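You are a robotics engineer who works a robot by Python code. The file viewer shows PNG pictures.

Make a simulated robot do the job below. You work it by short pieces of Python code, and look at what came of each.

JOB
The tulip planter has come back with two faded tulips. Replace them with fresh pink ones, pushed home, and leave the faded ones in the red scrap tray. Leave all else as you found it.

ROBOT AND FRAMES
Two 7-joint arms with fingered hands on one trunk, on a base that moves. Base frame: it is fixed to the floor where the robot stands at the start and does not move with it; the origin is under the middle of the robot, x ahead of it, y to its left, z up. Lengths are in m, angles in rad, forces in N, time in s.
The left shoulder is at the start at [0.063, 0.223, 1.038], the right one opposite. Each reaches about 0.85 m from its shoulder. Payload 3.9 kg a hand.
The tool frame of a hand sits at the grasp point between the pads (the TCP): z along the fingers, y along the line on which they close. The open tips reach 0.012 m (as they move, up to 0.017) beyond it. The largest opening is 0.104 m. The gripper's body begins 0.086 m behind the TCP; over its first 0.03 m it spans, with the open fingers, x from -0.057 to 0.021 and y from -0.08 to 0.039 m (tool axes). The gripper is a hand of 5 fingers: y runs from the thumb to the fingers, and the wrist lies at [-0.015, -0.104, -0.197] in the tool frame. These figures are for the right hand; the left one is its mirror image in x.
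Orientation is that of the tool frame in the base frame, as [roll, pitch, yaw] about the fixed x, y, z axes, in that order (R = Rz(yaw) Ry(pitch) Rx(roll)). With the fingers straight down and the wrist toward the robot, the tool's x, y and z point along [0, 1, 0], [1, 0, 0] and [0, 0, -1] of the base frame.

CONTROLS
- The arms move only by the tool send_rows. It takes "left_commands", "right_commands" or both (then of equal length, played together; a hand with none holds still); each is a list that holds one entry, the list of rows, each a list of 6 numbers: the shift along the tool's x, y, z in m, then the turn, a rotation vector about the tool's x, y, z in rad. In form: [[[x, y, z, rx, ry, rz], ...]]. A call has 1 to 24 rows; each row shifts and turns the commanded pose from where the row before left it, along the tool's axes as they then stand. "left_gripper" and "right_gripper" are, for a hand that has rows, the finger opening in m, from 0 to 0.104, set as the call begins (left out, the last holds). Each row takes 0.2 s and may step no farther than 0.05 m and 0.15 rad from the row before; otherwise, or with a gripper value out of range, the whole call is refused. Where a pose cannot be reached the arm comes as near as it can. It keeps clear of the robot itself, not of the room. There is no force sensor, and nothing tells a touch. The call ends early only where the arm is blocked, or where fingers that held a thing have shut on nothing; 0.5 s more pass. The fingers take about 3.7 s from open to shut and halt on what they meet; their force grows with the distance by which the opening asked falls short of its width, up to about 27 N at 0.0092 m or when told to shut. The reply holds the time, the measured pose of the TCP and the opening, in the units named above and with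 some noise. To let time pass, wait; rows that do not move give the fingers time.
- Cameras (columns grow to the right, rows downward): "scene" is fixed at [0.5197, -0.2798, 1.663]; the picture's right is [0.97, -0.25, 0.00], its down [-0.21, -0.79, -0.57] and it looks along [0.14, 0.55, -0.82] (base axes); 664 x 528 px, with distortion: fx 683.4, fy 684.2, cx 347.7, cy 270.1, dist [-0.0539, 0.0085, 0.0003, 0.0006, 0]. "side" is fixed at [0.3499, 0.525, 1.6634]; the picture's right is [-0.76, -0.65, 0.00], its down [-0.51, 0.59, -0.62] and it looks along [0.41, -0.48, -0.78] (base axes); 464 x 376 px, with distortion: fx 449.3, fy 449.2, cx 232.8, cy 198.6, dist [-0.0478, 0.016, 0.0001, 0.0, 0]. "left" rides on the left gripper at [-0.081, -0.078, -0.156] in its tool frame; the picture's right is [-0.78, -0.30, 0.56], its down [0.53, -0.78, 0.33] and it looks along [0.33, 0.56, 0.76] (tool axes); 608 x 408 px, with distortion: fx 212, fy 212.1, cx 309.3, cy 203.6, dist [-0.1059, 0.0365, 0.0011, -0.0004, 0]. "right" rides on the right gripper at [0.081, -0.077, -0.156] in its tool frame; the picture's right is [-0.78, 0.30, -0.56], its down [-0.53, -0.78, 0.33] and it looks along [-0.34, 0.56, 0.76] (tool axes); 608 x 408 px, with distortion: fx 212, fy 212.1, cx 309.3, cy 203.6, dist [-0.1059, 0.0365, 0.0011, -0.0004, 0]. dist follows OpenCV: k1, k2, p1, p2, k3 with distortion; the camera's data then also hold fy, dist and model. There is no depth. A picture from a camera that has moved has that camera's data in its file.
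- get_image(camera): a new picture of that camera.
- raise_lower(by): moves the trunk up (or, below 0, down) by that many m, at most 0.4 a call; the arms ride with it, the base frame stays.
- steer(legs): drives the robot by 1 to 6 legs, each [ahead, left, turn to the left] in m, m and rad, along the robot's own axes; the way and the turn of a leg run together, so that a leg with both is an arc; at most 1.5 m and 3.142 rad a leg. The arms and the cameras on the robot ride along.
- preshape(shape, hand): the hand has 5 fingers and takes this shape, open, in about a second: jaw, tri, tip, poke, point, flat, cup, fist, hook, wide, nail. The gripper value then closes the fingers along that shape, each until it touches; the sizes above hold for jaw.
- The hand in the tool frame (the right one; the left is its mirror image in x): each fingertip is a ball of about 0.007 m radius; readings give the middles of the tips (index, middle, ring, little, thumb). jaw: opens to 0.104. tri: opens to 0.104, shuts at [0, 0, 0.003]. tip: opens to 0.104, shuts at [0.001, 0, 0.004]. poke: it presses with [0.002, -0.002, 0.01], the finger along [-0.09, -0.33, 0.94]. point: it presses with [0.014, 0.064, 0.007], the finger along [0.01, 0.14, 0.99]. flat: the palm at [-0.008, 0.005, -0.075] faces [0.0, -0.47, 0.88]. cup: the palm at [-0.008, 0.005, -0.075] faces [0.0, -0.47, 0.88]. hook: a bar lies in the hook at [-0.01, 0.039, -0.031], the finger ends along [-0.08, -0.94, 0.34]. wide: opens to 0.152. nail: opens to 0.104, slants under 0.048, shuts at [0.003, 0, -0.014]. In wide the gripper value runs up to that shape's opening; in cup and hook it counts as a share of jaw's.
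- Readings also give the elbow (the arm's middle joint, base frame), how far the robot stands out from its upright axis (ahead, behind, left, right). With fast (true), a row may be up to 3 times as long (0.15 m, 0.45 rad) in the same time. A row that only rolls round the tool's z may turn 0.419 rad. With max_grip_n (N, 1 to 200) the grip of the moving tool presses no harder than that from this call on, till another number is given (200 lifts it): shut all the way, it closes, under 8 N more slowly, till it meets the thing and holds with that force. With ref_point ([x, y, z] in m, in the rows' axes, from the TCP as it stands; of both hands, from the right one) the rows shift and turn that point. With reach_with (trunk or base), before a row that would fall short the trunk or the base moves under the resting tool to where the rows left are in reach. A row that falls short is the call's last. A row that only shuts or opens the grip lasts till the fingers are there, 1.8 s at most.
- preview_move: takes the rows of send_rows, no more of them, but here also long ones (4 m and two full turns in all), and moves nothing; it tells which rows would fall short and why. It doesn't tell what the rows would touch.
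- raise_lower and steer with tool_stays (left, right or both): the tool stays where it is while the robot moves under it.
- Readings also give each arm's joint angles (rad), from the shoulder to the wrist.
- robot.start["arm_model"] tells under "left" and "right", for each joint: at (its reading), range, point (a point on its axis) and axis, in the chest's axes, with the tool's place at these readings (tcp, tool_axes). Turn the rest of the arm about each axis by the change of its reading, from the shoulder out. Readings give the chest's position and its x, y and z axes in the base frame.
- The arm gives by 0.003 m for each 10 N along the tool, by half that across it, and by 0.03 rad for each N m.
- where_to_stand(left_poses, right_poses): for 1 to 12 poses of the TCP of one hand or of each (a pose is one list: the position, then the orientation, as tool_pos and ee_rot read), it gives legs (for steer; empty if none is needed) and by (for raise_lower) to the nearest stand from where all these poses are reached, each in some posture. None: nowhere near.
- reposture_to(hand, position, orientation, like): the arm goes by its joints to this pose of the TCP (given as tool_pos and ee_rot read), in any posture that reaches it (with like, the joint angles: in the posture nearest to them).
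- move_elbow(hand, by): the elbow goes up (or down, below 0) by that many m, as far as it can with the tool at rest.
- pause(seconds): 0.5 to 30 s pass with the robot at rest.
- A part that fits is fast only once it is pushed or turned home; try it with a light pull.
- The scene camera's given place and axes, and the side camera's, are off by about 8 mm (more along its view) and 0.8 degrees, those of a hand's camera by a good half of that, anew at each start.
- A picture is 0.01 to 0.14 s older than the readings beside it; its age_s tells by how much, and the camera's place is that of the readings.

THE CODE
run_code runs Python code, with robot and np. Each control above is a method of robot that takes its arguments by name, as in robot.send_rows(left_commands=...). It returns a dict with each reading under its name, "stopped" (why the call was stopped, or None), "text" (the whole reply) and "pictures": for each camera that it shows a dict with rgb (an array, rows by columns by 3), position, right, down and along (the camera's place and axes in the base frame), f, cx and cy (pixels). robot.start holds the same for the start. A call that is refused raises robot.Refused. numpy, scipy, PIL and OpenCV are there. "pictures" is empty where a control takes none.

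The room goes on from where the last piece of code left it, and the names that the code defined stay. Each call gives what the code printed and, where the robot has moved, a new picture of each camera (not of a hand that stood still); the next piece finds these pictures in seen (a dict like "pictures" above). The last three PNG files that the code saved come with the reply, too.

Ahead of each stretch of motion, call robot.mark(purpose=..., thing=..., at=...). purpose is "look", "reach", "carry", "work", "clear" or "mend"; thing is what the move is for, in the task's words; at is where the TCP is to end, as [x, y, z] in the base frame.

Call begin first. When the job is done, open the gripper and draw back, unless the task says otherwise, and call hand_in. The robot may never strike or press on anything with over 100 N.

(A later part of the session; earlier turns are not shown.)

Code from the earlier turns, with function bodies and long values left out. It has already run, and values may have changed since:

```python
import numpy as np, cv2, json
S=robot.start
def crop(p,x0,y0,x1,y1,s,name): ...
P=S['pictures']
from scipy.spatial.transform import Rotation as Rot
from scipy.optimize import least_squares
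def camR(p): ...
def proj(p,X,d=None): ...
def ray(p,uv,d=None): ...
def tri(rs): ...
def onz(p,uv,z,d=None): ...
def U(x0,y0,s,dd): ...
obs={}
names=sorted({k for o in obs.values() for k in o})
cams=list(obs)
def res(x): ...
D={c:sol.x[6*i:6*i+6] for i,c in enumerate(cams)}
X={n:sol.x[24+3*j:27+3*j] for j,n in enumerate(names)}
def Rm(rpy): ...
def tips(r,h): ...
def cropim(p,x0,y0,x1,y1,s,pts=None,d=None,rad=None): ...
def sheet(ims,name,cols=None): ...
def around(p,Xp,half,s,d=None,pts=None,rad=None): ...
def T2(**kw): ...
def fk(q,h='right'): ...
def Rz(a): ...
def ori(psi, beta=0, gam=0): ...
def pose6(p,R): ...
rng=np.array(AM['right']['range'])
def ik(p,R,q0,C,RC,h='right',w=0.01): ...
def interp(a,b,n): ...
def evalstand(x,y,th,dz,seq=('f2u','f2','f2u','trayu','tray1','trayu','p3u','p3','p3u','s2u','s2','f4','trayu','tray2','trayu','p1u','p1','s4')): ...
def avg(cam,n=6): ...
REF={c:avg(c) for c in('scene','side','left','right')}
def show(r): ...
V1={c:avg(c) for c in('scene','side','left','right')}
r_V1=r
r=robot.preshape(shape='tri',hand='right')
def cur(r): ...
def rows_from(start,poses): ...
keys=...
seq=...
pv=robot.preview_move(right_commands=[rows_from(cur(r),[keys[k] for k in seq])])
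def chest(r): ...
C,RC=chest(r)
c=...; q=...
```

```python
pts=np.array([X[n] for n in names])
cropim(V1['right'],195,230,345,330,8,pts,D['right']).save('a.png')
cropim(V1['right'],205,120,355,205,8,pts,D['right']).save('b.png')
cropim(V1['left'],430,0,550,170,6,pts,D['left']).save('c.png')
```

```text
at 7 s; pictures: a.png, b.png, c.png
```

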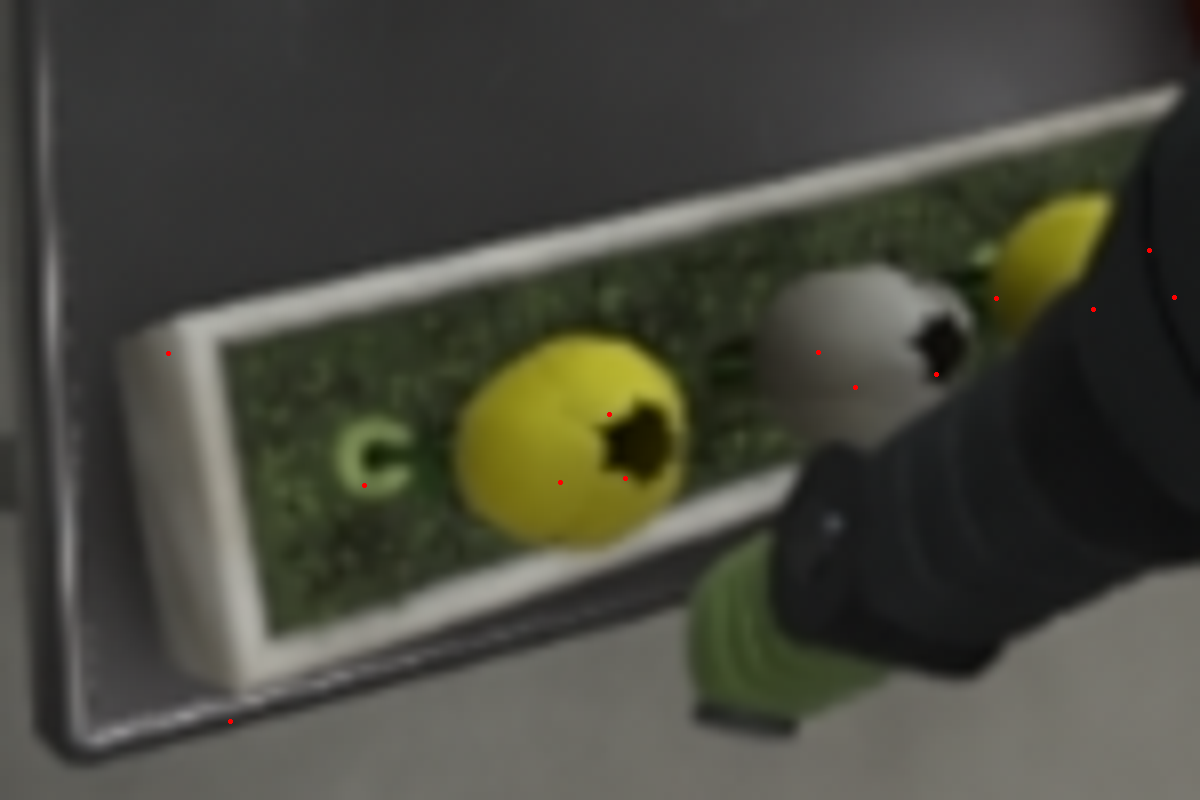

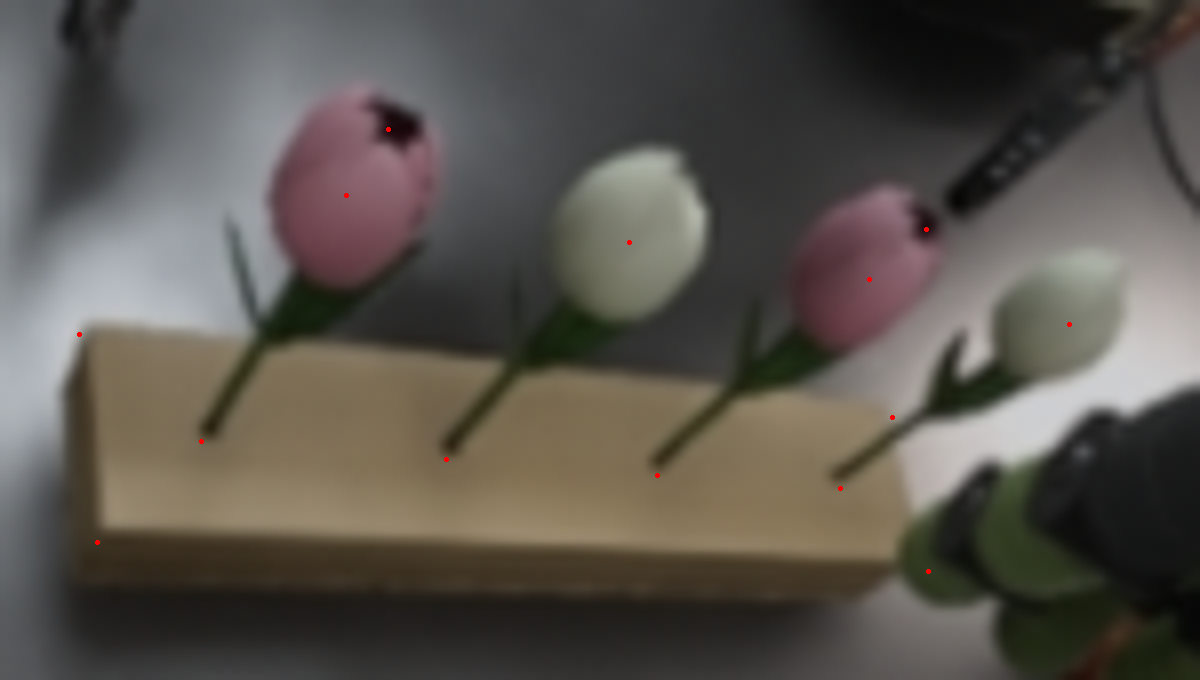

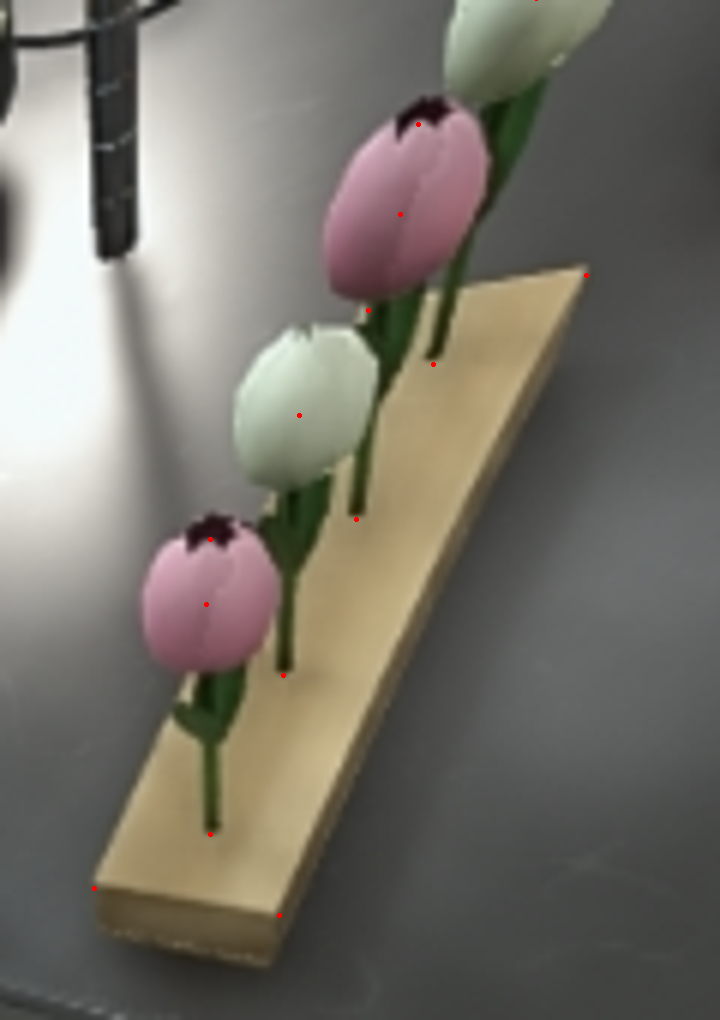

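```python
views=[dict(cam=c,p=REF[c],obs=obs[c],start=True) for c in obs]
views.append(dict(cam='right',p=V1['right'],start=False,obs={**U(195,230,8,dict(s1=(376,457),h1=(572,441),t1=(642,440),h2=(865,352),t2=(945,343),cnl=(178,318),cnr=(240,692))),
 **U(205,120,8,dict(r1=(208,434),r2=(449,450),r3=(657,464),r4=(836,477),g1=(355,187),g2=(631,233),g3=(866,268),g4=(1059,314),p1=(396,119),p3=(924,217),knl=(90,324),knr=(102,530),kfl=(888,408)))}))
views.append(dict(cam='left',p=V1['left'],start=False,obs=U(430,0,6,dict(r1=(212,829),r2=(284,669),r3=(357,513),r4=(433,357),g1=(211,595),g2=(306,407),g3=(407,200),p1=(212,529),p3=(422,112),knl=(95,884),knr=(281,914),kfr=(588,264)))))
tipobs=[]
def comb(d,e):
    R1=Rot.from_rotvec(d[3:]);return np.r_[d[:3]+R1.apply(e[:3]),(R1*Rot.from_rotvec(e[3:])).as_rotvec()]
def BA():
    global D,X,ODO
    hv=[i for i,v in enumerate(views) if v['cam'] in('left','right')]
    n0=24+3+6*len(hv)
    def res(x):
        r=[]; Dd={c:x[6*i:6*i+6] for i,c in enumerate(cams)}
        for c in cams: r+=list(Dd[c]/np.array([.005,.005,.008,.008,.008,.008])/(1 if c in('scene','side') else .6))
        o=x[24:27]; r+=list(o/[.002,.002,.003]); XX=x[n0:].reshape(-1,3)
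        for i,v in enumerate(views):
            d=Dd[v['cam']]; ns=list(v['obs']); Q=XX[[names.index(n) for n in ns]]
            if i in hv:
                e=x[27+6*hv.index(i):33+6*hv.index(i)]; r+=list(e/[.0006,.0006,.0006,.0015,.0015,.0015]); d=comb(d,e)
                if v['start']: Q=(Q-[.3,0,0])@Rz(np.degrees(o[2])).T+[.3+o[0],o[1],0]
            w=np.array([.35 if n[0] in 'sr' else .5 if n[0] in 'hg' else .8 for n in ns])[:,None]
            r+=list(((proj(v['p'],Q,d)-np.array([v['obs'][n] for n in ns]))/w).ravel())
        for c,p,Q,uv,w in tipobs: r+=list((proj(p,Q,Dd[c])[0]-uv)/w)
        g=lambda n:XX[names.index(n)]
        for k in '1234': r.append((g('s'+k)[2]-g('s5')[2])/.0002)
        for k in '123': r.append((g('r'+k)[2]-g('r4')[2])/.0002)
        for k in '12345': r+=list((g('s'+k)[:2]-g('h'+k)[:2])/.0007)
        return np.array(r)
    s=least_squares(res,np.r_[np.concatenate([D[c] for c in cams]),np.zeros(n0-24),np.concatenate([X[n] for n in names])],loss='soft_l1',x_scale=.001)
    D={c:s.x[6*i:6*i+6] for i,c in enumerate(cams)}; X={n:s.x[n0:].reshape(-1,3)[j] for j,n in enumerate(names)}
    print(D,'odo',s.x[24:27],'cost',s.cost); print(s.x[27:n0].reshape(-1,6))
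    for n in names:
        if n[0] in 'srhgtp': print(n,X[n])
BA()
T=tips(r_V1,'right')
sheet([around(V1[c],T[i],18,10,D[c],T,.007) for c,i in [('scene',4),('side',0),('side',4),('right',0),('right',4)]],'a.png',3)
# bloom profile overlay
def rings(c,prof): return np.array([[c[0]+rr*np.cos(a),c[1]+rr*np.sin(a),c[2]+z] for z,rr in prof for a in np.linspace(0,2*np.pi,16,endpoint=False)])
v=X['h1']-REF['left']['position']; n=np.cross(v,[0,0,1]); n/=np.linalg.norm(n)
g=np.array([X['h1']+[0,0,z]+s*n for z in np.arange(-.025,.0251,.005) for s in(-.016,0,.016)])
around(REF['left'],X['h1'],36,14,D['left'],g).save('b.png')
```

```text
{'scene': array([ 0.0054,  0.0012, -0.0032, -0.0031, -0.0024, -0.0019]), 'side': array([ 0.0017, -0.003 ,  0.0035,  0.0019, -0.0064,  0.0001]), 'left': array([-0.0024,  0.0005, -0.0014,  0.001 ,  0.0008, -0.0012]), 'right': array([-0.003 ,  0.0016, -0.0001,  0.0003,  0.0016,  0.0031])} odo [ 0.0006 -0.0014 -0.0007] cost 20.926103498535852
[[-0.0001  0.0001 -0.0001  0.     -0.     -0.    ]
 [ 0.     -0.0001  0.0001  0.      0.      0.0001]
 [-0.0001  0.0001 -0.0001  0.      0.0001  0.0001]
 [ 0.     -0.0001  0.0001  0.0001  0.0001 -0.0001]]
g1 [0.5399 0.3334 1.0415]
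g2 [0.6081 0.3446 1.0413]
g3 [0.6778 0.357  1.0428]
g4 [0.7484 0.3668 1.0411]
h1 [0.5665 0.0995 1.0665]
h2 [0.6231 0.1131 1.067 ]
h3 [0.6799 0.1267 1.0668]
h4 [0.7362 0.1399 1.067 ]
h5 [0.7928 0.1539 1.0671]
p1 [0.5399 0.333  1.0672]
p3 [0.678  0.3577 1.0673]
r1 [0.5391 0.3307 0.9253]
r2 [0.6083 0.3429 0.9253]
r3 [0.6775 0.355  0.9253]
r4 [0.7468 0.3675 0.9253]
s1 [0.5666 0.0994 0.9578]
s2 [0.6231 0.113  0.9577]
s3 [0.6798 0.1266 0.9577]
s4 [0.7362 0.1399 0.9577]
s5 [0.7928 0.1537 0.9577]
t1 [0.5665 0.0996 1.0923]
t2 [0.6238 0.1137 1.0919]
t3 [0.679  0.1267 1.0921]
t4 [0.7368 0.1403 1.0922]
t5 [0.7922 0.1537 1.0922]
crop origin 236 229 10
crop origin 250 171 10
crop origin 320 141 10
crop origin 304 172 10
crop origin 271 292 10
crop origin 409 0 14
at 7 s; pictures: a.png, b.png
```

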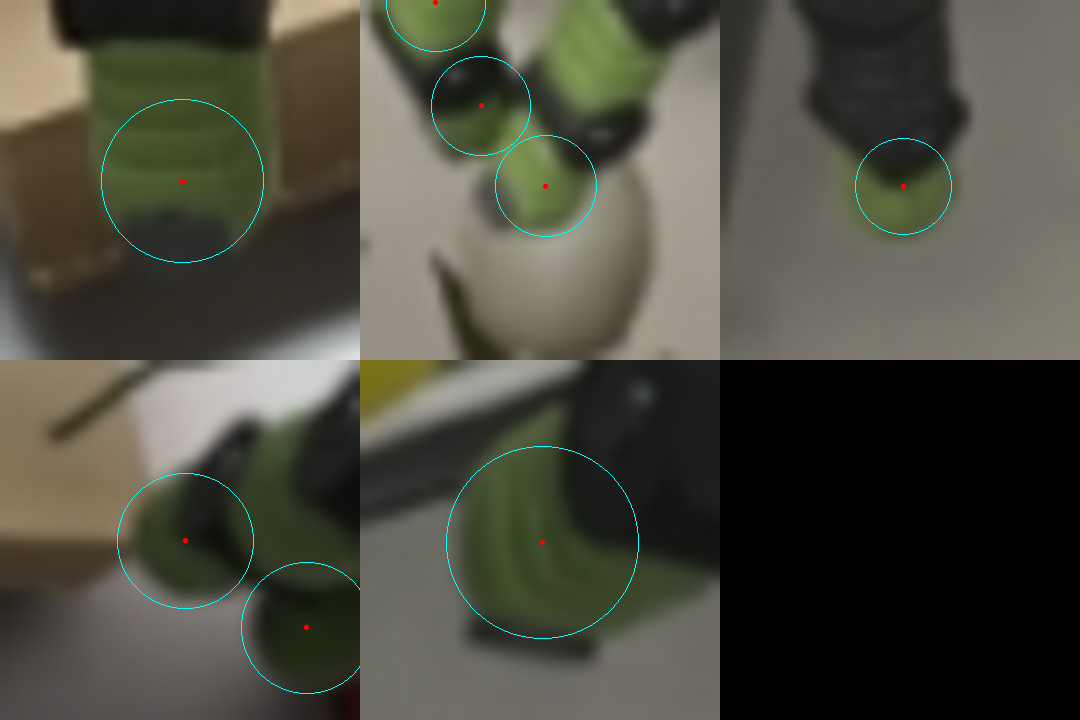

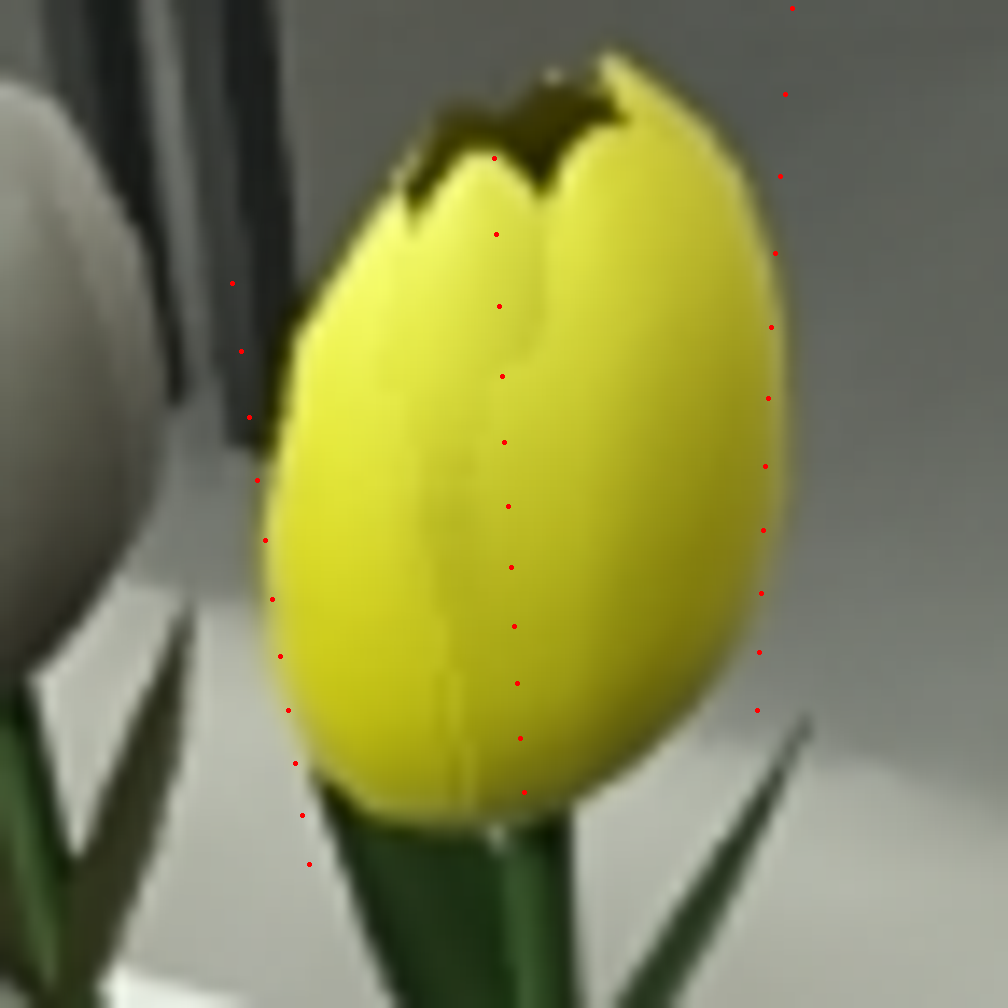

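```python
from scipy.interpolate import PchipInterpolator
def meas(n=12):
    rs=[robot.get_image(camera='side') for _ in range(n)]
    return np.mean([q['right_tool_pos'] for q in rs],0),Rot.from_matrix([Rm(q['right_ee_rot']) for q in rs]).mean().as_matrix(),np.std([q['right_tool_pos'] for q in rs],0),rs[-1]
def path(start,wps,dp=.035,da=.11,nmin=3):
    W=[start]+list(wps); R0=W[0][1]
    Y=np.array([np.r_[w[0],Rot.from_matrix(w[1]@R0.T).as_rotvec()] for w in W])
    cost=lambda Y:np.maximum(np.linalg.norm(np.diff(Y[:,:3],axis=0),axis=1)/dp,np.linalg.norm(np.diff(Y[:,3:],axis=0),axis=1)/da)
    s=np.r_[0,np.cumsum(cost(Y)+1e-6)]; f=PchipInterpolator(s,Y)
    ss=np.linspace(0,s[-1],400); L=np.r_[0,np.cumsum(cost(f(ss))+1e-9)]
    n=max(nmin,int(np.ceil(L[-1]+1.8))); w=np.ones(n); w[[0,-1]]=.35
    if n>4: w[[1,-2]]=.75
    u=np.interp(np.cumsum(w)/w.sum()*L[-1],L,ss)
    return [(y[:3],Rot.from_rotvec(y[3:]).as_matrix()@R0) for y in f(u)]
def run(poses,**kw):
    global CMD,r
    for i in range(0,len(poses),24):
        ch=poses[i:i+24]
        r=robot.send_rows(right_commands=[rows_from(CMD,ch)],**kw); CMD=(np.array(ch[-1][0]),ch[-1][1])
        e=np.array(r['right_tool_pos'])-CMD[0]
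        extra={k:v for k,v in r.items() if k not in S}
        print('rows',len(ch),'t',r['t'],'stopped',r['stopped'],extra,'err',e,'rot',Rot.from_matrix(Rm(r['right_ee_rot'])@CMD[1].T).as_rotvec(),'w',r['right_grip_width'],'q',r['right_joint angles'],'elb',r['right_elbow'])
        if r['stopped'] or np.linalg.norm(e)>.008: print(r['text']); raise RuntimeError('move fell short')
    return r
def go(wps,dp=.035,da=.11,nmin=3,**kw): return run(path(CMD,wps,dp,da,nmin),**kw)
p,R,sd,_=meas(30); print(p,sd); CMD=(p,R)
Z=np.array([0,0,1.])
GP=np.array([0,.0008,.005])   # bloom's grip point in the tool frame
Rf=ori(92,-30); g=np.r_[X['s2'][:2],1.064]-Rf@GP
robot.mark(purpose='reach',thing='first faded tulip',at=g.tolist())
go([(g+.06*Z,Rf),(g,Rf)],dp=.025,right_gripper=.058)
print(r['right_fingertips'])
def look(Xp,halfs=dict(scene=40,side=30,right=70),pts=None,rad=None,n=4,name='a.png',size=560):
    global NOW
    NOW={c:avg(c,n) for c in halfs}
    sheet([around(NOW[c],Xp,h,max(1,size//(2*h)),D[c],pts,rad) for c,h in halfs.items()],name)
look(X['h2'],pts=np.r_[tips(r,'right')[[0,1,4]],[X['h2'],X['t2'],X['s2']]])
```

```text
Traceback (most recent call last):
  File "code13", line 27, in <module>
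    p,R,sd,_=meas(30); print(p,sd); CMD=(p,R)
             ~~~~^^^^
  File "code13", line 5, in meas
    return np.mean([q['right_tool_pos'] for q in rs],0),Rot.from_matrix([Rm(q['right_ee_rot']) for q in rs]).mean().as_matrix(),np.std([q['right_tool_pos'] for q in rs],0),rs[-1]
                    ~^^^^^^^^^^^^^^^^^^
KeyError: 'right_tool_pos'
at 7 s; pictures: none, as the robot has not moved
```

```python
q=robot.get_image(camera='right'); print({k:v for k,v in q.items() if k!='pictures'})
for _ in range(4):
    q=robot.get_image(camera='right')['pictures']['right']; print(q['position'],q['along'],q['age_s'],q['rgb'][100,100])
print(V1['right']['position'],r_V1['pictures']['right']['position'])
for rr,pp in[(S,P['right']),(r_V1,V1['right']),(r,q)]:
    p,R=cur(rr); print(R.T@(pp['position']-p),(R.T@camR(pp)).T.ravel())
pv=robot.preview_move(right_commands=[[[0,0,0,0,0,0]]]); print(pv['text']); print(tips(r,'right'))
```

```text
{'stopped': None, 'text': 'taken', 'taken': ''}
[0.4504 0.0952 1.3462] [ 0.5343  0.3624 -0.7637] 0.022 [103 105 101]
[0.4504 0.0952 1.3462] [ 0.5343  0.3624 -0.7637] 0.022 [109 111 108]
[0.4504 0.0952 1.3462] [ 0.5343  0.3624 -0.7637] 0.022 [110 111 109]
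[0.4504 0.0952 1.3462] [ 0.5343  0.3624 -0.7637] 0.022 [113 115 112]
Traceback (most recent call last):
  File "code14", line 5, in <module>
    print(V1['right']['position'],r_V1['pictures']['right']['position'])
                                  ~~~~~~~~~~~~~~~~^^^^^^^^^
KeyError: 'right'
at 7 s; pictures: none, as the robot has not moved
```

```python
print(V1['right']['position'])
for rr,pp in[(S,P['right']),(r_V1,V1['right']),(r,q)]:
    p,R=cur(rr); print(p,R.T@(pp['position']-p),(R.T@camR(pp)).T.ravel())
pv=robot.preview_move(right_commands=[[[0,0,0,0,0,0]]]); print(pv['text']); print(tips(r,'right'))
```

```text
[0.4524 0.0976 1.3453]
[ 0.4325 -0.0552  1.0408] [ 0.0805 -0.0764 -0.1552] [-0.778   0.2948 -0.5548 -0.5328 -0.7776  0.334  -0.3329  0.5554  0.762 ]
[0.5574 0.133  1.1915] [ 0.0808 -0.0767 -0.1534] [-0.7774  0.2945 -0.5558 -0.5334 -0.7769  0.3345 -0.3332  0.5565  0.7611]
[0.5555 0.133  1.1908] [ 0.0799 -0.0786 -0.1551] [-0.7758  0.2962 -0.5572 -0.5345 -0.7778  0.3308 -0.3354  0.5544  0.7617]
every row is in reach
right fingertips at the last pose, as now bent (base frame): [[0.574, 0.187, 1.189], [0.59, 0.181, 1.188], [0.577, 0.114, 1.244], [0.586, 0.108, 1.248], [0.532, 0.077, 1.19]]
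[[0.5716 0.1889 1.188 ]
 [0.5875 0.1828 1.1862]
 [0.5757 0.1159 1.243 ]
 [0.5844 0.1094 1.2462]
 [0.5307 0.0795 1.1895]]
at 7 s; pictures: scene, side
```

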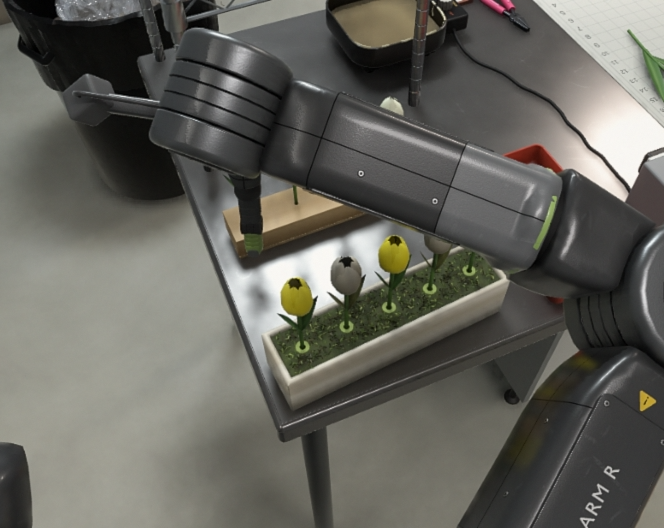

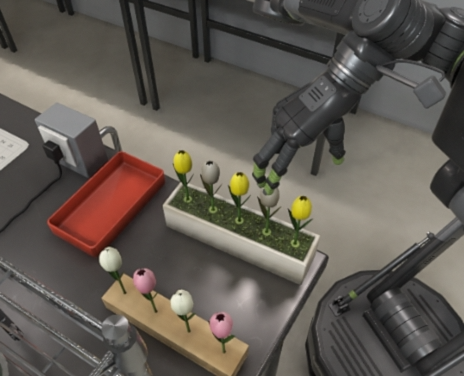

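```python
CMD=(np.array([.5568,.132,1.1915]),Rm([-3.137,0.0005,2.713]))
Z=np.array([0,0,1.])
GP=np.array([0,.0008,.005])   # bloom's grip point in the tool frame
Rf=ori(92,-30); g=np.r_[X['s2'][:2],1.064]-Rf@GP
robot.mark(purpose='reach',thing='first faded tulip',at=g.tolist())
go([(g+.06*Z,Rf),(g,Rf)],dp=.025,right_gripper=.058)
print(r['right_fingertips'])
def look(Xp,halfs=dict(scene=40,side=30,right=70),pts=None,rad=None,n=4,name='a.png',size=560):
    global NOW
    NOW={c:avg(c,n) for c in halfs}
    sheet([around(NOW[c],Xp,h,max(1,size//(2*h)),D[c],pts,rad) for c,h in halfs.items()],name)
look(X['h2'],pts=np.r_[tips(r,'right')[[0,1,4]],[X['h2'],X['t2'],X['s2']]])
```

```text
rows 12 t 10.6 stopped None {"right joints allow a turn about the tool's z of": [5.411, -0.524]} err [ 0.0001 -0.0032 -0.    ] rot [0.0004 0.0026 0.003 ] w 0.0579 q [1.796, 0.62, -1.609, 2.204, -2.192, 1.637, -2.22] elb [0.8099, -0.1415, 1.2537]
[[0.0078, 0.0356, 0.0043], [-0.0091, 0.0361, 0.0045], [-0.0253, -0.007, -0.0553], [-0.0361, -0.008, -0.0632], [0.0, -0.0369, 0.003]]
crop origin 306 235 7
crop origin 239 165 9
crop origin 242 168 4
at 11 s; pictures: scene, right, side, a.png
```

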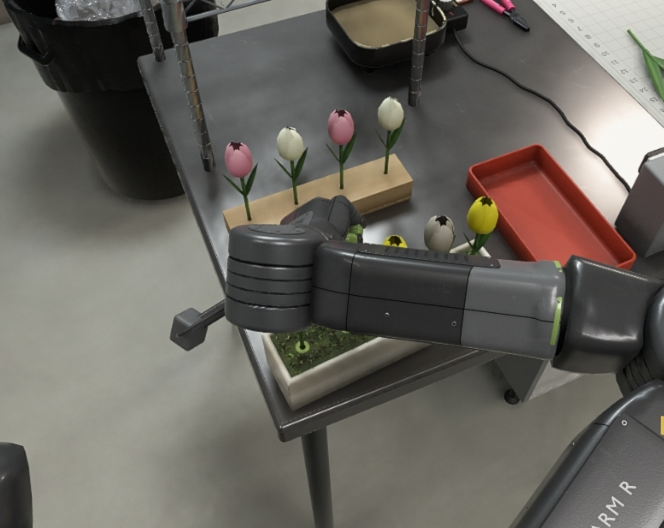

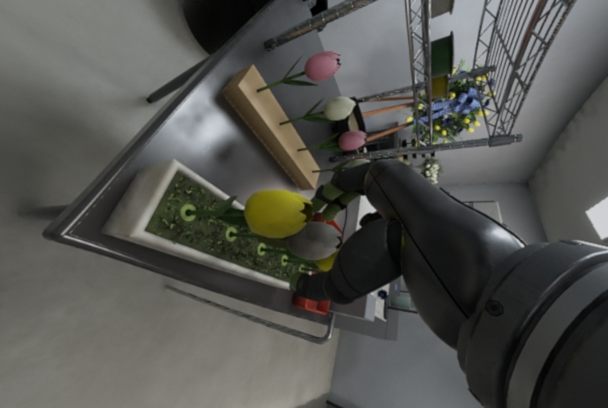

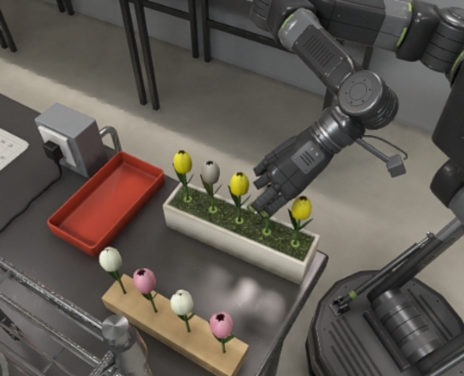

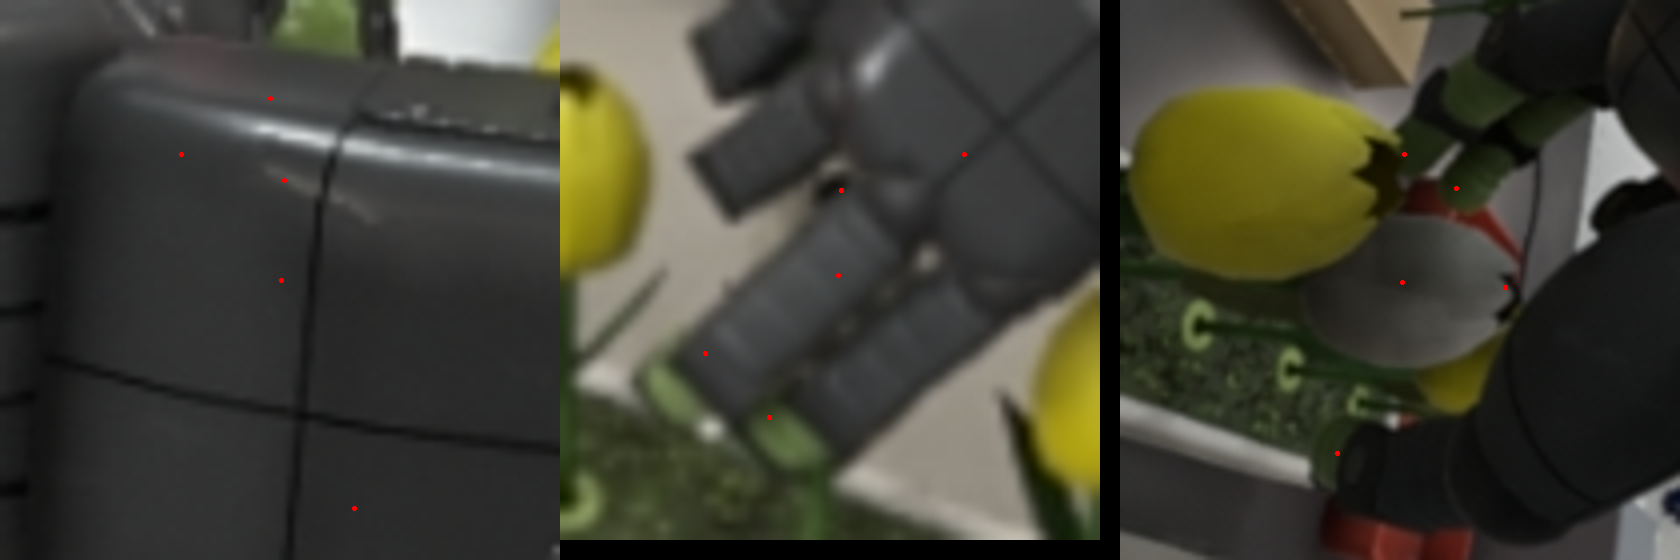

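```python
RM=np.array([[-0.7773,0.2952,-0.5558],[-0.5335,-0.7774,0.3332],[-0.3345,0.5555,0.7615]]).T
u_,_,vt_=np.linalg.svd(RM); RM=u_@vt_; PM=np.array([.0808,-.0771,-.1557])
def handcam(p=np.zeros(3),R=np.eye(3),pic=None):
    c=dict(pic or P['right']); A=R@RM; c.update(position=p+R@PM,right=A[:,0],down=A[:,1],along=A[:,2]); return c
TC=handcam()
c,v=ray(TC,(314.1,240.1),D['right']); print('bloom centre in tool (x=-0.0015):',c+v*(-.0015-c[0])/v[0])
print(robot.preview_move(right_commands=[[[0,0,0,0,0,0]]])['text']); print(CMD[0]+np.array(r['right_fingertips'])@CMD[1].T)
pc=handcam(*CMD,NOW['right'])
cropim(pc,165,170,365,310,6,np.array([X[n] for n in names]),D['right']).save('a.png')
cropim(pc,215,40,385,200,6,np.array([X[n] for n in names]),D['right']).save('b.png')
```

```text
bloom centre in tool (x=-0.0015): [-0.0015  0.0015 -0.0017]
every row is in reach
right fingertips at the last pose, as now bent (base frame): [[0.613, 0.147, 1.061], [0.629, 0.147, 1.07], [0.615, 0.104, 1.129], [0.621, 0.103, 1.14], [0.623, 0.074, 1.066]]
[[0.6148 0.1475 1.0607]
 [0.6295 0.1486 1.069 ]
 [0.6152 0.1049 1.1289]
 [0.6206 0.1041 1.1411]
 [0.6235 0.0753 1.0657]]
at 11 s; pictures: scene, side, a.png, b.png
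```

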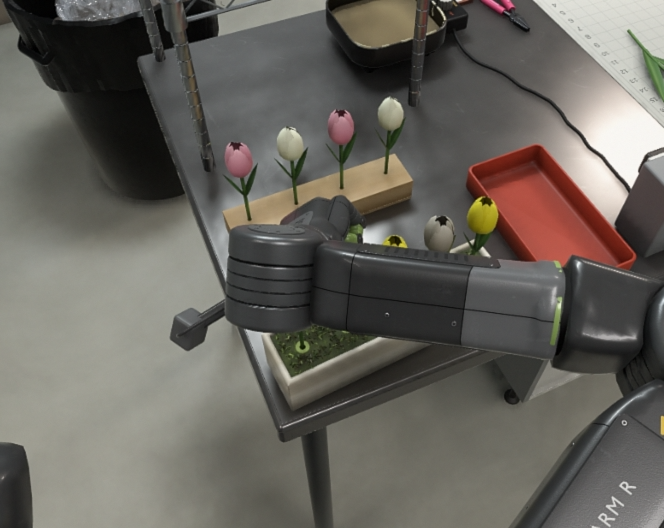

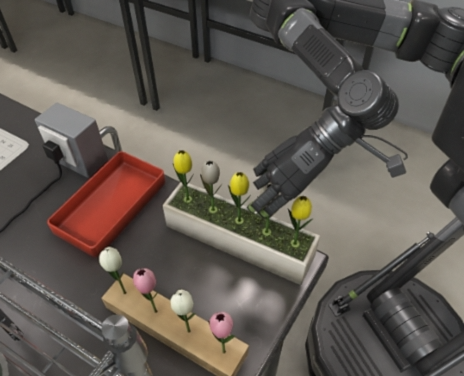

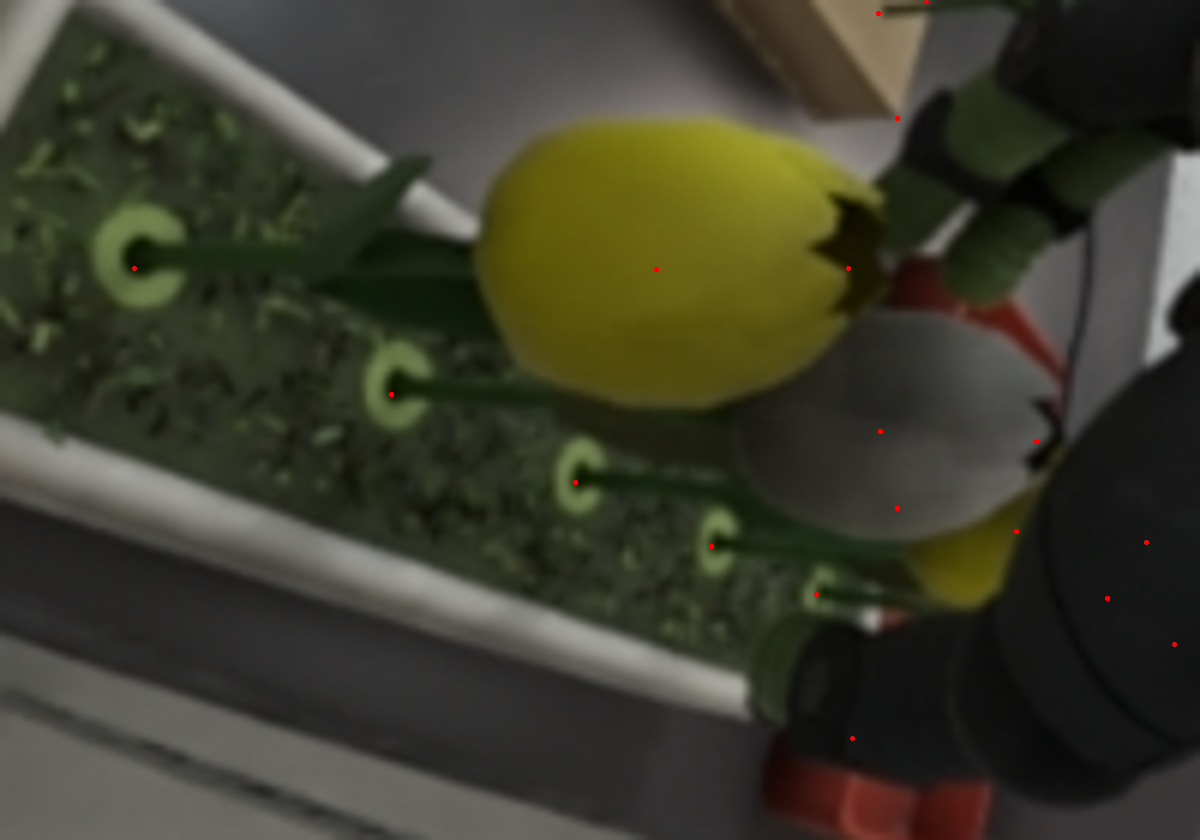

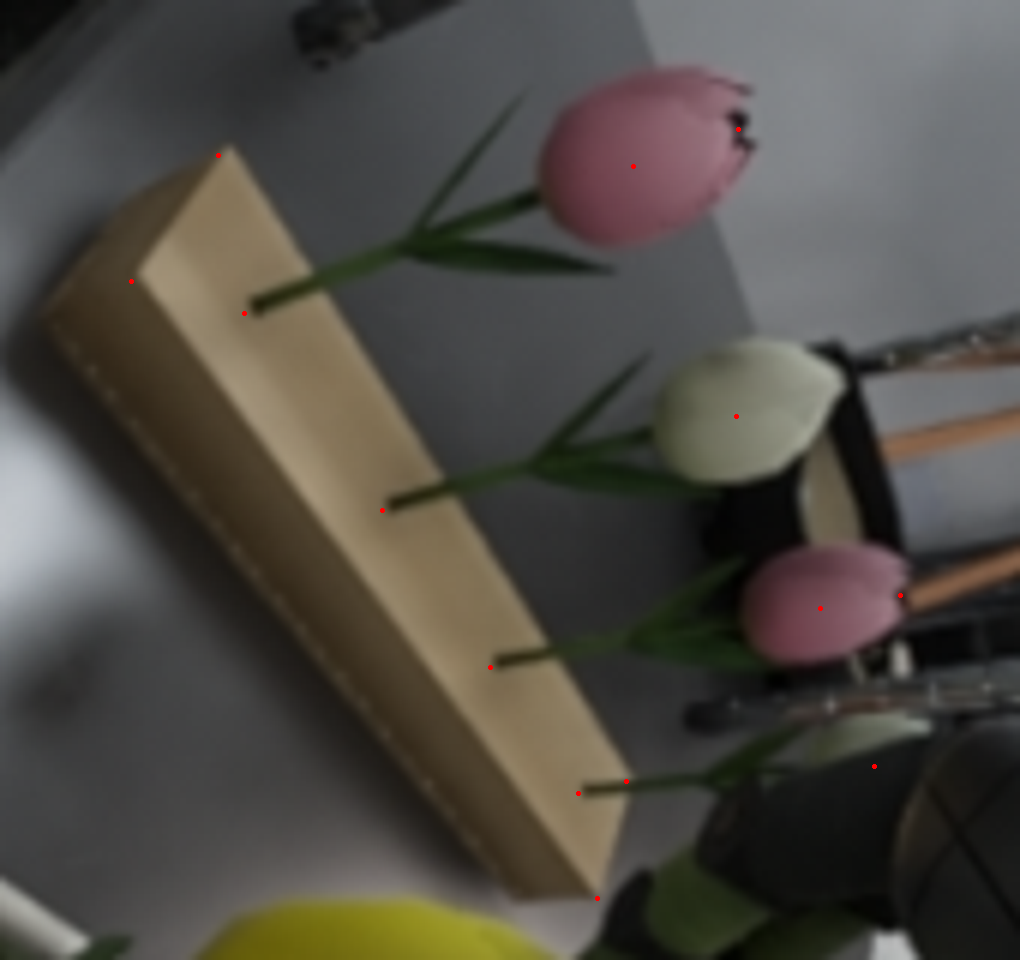

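```python
views.append(dict(cam='right',p=handcam(CMD[0]+[-.0004,-.0012,0],CMD[1],NOW['right']),start=False,obs={**U(165,170,6,dict(s1=(141,256),s2=(399,385),s3=(581,475),s4=(718,541),h1=(675,262),h2=(895,426))),
**U(215,40,6,dict(r1=(254,307),r2=(388,505),r3=(496,662),r4=(584,790),g1=(646,156),g2=(746,410),g3=(827,604),knl=(231,143),knr=(138,273),kfl=(632,778)))}))
go([(g+[0,.0008,0],Rf)],nmin=5,right_gripper=0.0,max_grip_n=12)
print(r['right_fingertips'])
if r['right_grip_width']>.034: run([CMD],right_gripper=0.0); print(r['right_fingertips'])
B0={c:avg(c,4) for c in('scene','side','right')}
go([(CMD[0]+.006*Z,Rf)],nmin=3)
B1={c:avg(c,4) for c in('scene','side','right')}
def shift(a,b,box):
    x0,y0,x1,y1=box; f=lambda p:cv2.cvtColor(p['f32'],cv2.COLOR_RGB2GRAY)
    W=np.array([[1,0,x0],[0,1,y0]],np.float32)
    cc,W=cv2.findTransformECC(f(a)[y0:y1,x0:x1].copy(),f(b),W,cv2.MOTION_TRANSLATION,(3,100,1e-6),None,1)
    return np.round(W[:,2]-[x0,y0],2),round(cc,3)
print('planter near',shift(REF['side'],B1['side'],(280,238,315,280)),'far',shift(REF['side'],B1['side'],(160,190,200,230)),'scene',shift(REF['scene'],B1['scene'],(275,355,320,400)))
sheet([cropim(B['right'],165,170,365,310,4) for B in(B0,B1)],'a.png')
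```

```text
rows 5 t 13.3 stopped None {"right joints allow a turn about the tool's z of": [5.411, -0.524]} err [ 0.001  -0.0007  0.0007] rot [0.0004 0.0036 0.003 ] w 0.0246 q [1.796, 0.616, -1.609, 2.199, -2.194, 1.635, -2.222] elb [0.8099, -0.1415, 1.2537]
[[0.0086, 0.0183, 0.0036], [-0.0088, 0.0178, 0.0046], [-0.0256, -0.0065, -0.0651], [-0.0363, -0.0057, -0.0694], [-0.0002, -0.0215, 0.0034]]
rows 3 t 14.5 stopped None {"right joints allow a turn about the tool's z of": [5.411, -0.524]} err [-0.0006 -0.0006 -0.0008] rot [-0.0015  0.0035  0.0029] w 0.0245 q [1.805, 0.618, -1.602, 2.197, -2.18, 1.639, -2.229] elb [0.8073, -0.1408, 1.2559]
planter near (array([ 1.44, -1.28]), 0.975) far (array([0.84, 0.19]), 0.995) scene (array([-1.61, -0.8 ]), 0.964)
at 15 s; pictures: scene, right, side, a.png
```

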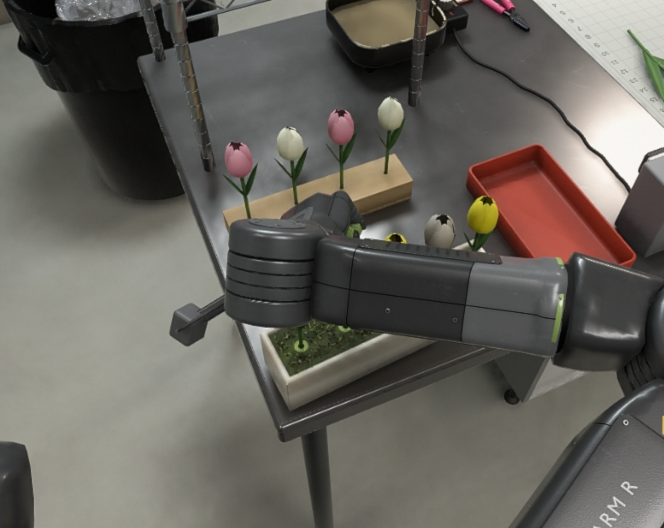

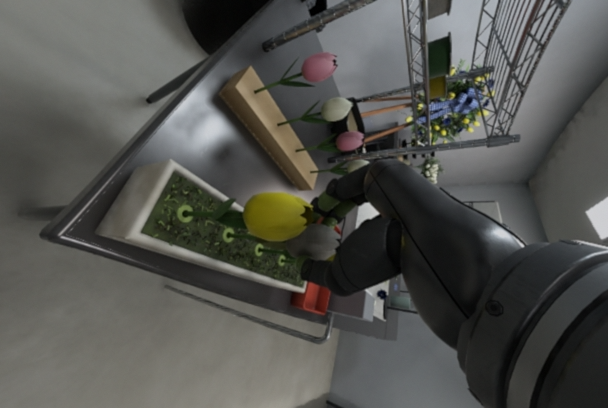

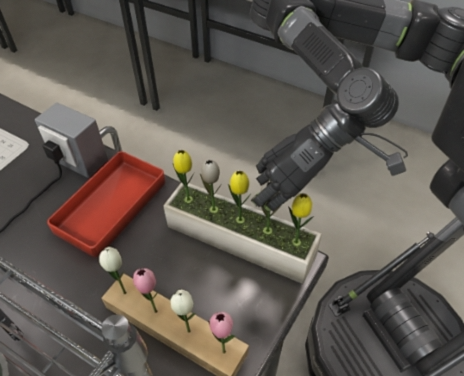

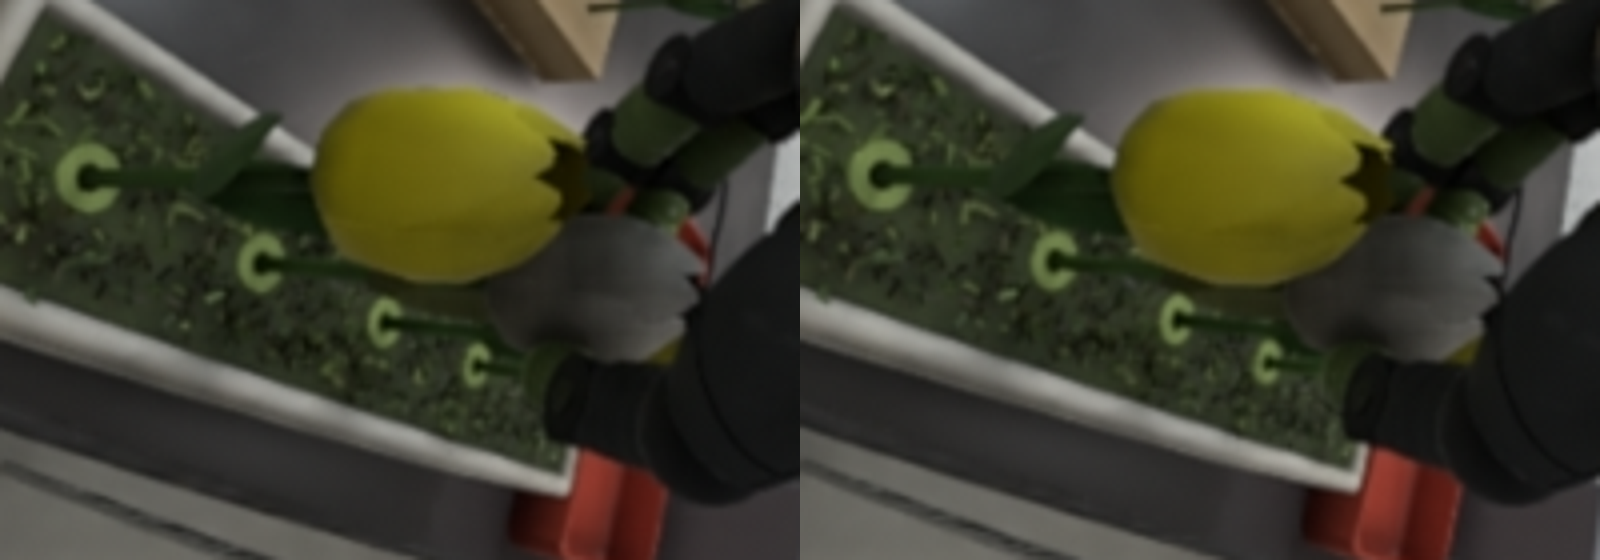

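```python
def track(A,B,n,c,h=7,Xp=None):
    Xp=X[n] if Xp is None else Xp
    uv=proj(P[c],Xp,D[c])[0]; u,v=np.round(uv).astype(int)
    s,cc=shift(A[c],B[c],(u-h,v-h,u+h+1,v+h+1)); return uv+s,s,cc
for nm,B in(('B0',B0),('B1',B1)):
    for n,h in(('s1',7),('cnr',7),('h5',12),('t4',7)):
        a=track(REF,B,n,'scene',h); b=track(REF,B,n,'side',h)
        Q,e=T2(scene=a[0],side=b[0]); print(nm,n,(Q-X[n])*1000,np.round(e[0]*1000,2),a[1:],b[1:])
    for n in('s2','s3','s4','s5','h1','h3'): print('   ',n,track(REF,B,n,'side',7 if n[0]=='s' else 12)[1:])
sheet([cropim(B['side'],240,170,335,290,6) for B in(REF,B0,B1)],'a.png')
```

```text
B0 s1 [ 0.0247 -0.4326 -0.1606] 0.07 (array([0.16, 0.35]), 0.988) (array([ 0.15, -0.09]), 0.962)
B0 cnr [-0.3126 -0.2266  0.1207] 0.01 (array([-0.23,  0.19]), 0.974) (array([ 0.22, -0.02]), 0.981)
B0 h5 [-0.0984 -0.1942  0.1595] 0.01 (array([0.01, 0.05]), 0.998) (array([ 0.11, -0.09]), 0.996)
B0 t4 [-0.1302 -0.3104 -0.0221] 0.1 (array([0.05, 0.2 ]), 0.99) (array([ 0.22, -0.02]), 0.988)
    s2 (array([ 0.16, -0.17]), 0.982)
    s3 (array([ 0.12, -0.07]), 0.978)
    s4 (array([ 0.15, -0.08]), 0.985)
    s5 (array([0.04, 0.01]), 0.993)
    h1 (array([0.64, 1.06]), 0.673)
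    h3 (array([ 0.06, -0.11]), 0.975)
B1 s1 [-1.6243 -1.1194  4.9815] 0.08 (array([-1.34, -0.95]), 0.979) (array([ 1.38, -1.36]), 0.932)
B1 cnr [-1.7937 -1.0809  6.2484] 0.07 (array([-1.84, -1.16]), 0.952) (array([ 1.57, -1.74]), 0.97)
B1 h5 [0.4264 0.1969 0.8988] 0.25 (array([ 0.6 , -0.85]), 0.986) (array([-0.18, -0.3 ]), 0.993)
B1 t4 [0.7503 0.1298 1.7247] 0.02 (array([ 0.79, -1.23]), 0.989) (array([-0.42, -0.85]), 0.979)
    s2 (array([ 1.05, -1.23]), 0.978)
    s3 (array([ 0.88, -0.68]), 0.954)
    s4 (array([ 0.75, -0.21]), 0.976)
    s5 (array([0.69, 0.2 ]), 0.944)
    h1 (array([ 0.93, -1.03]), 0.622)
    h3 (array([-0.12, -1.36]), 0.969)
at 15 s; pictures: a.png
```

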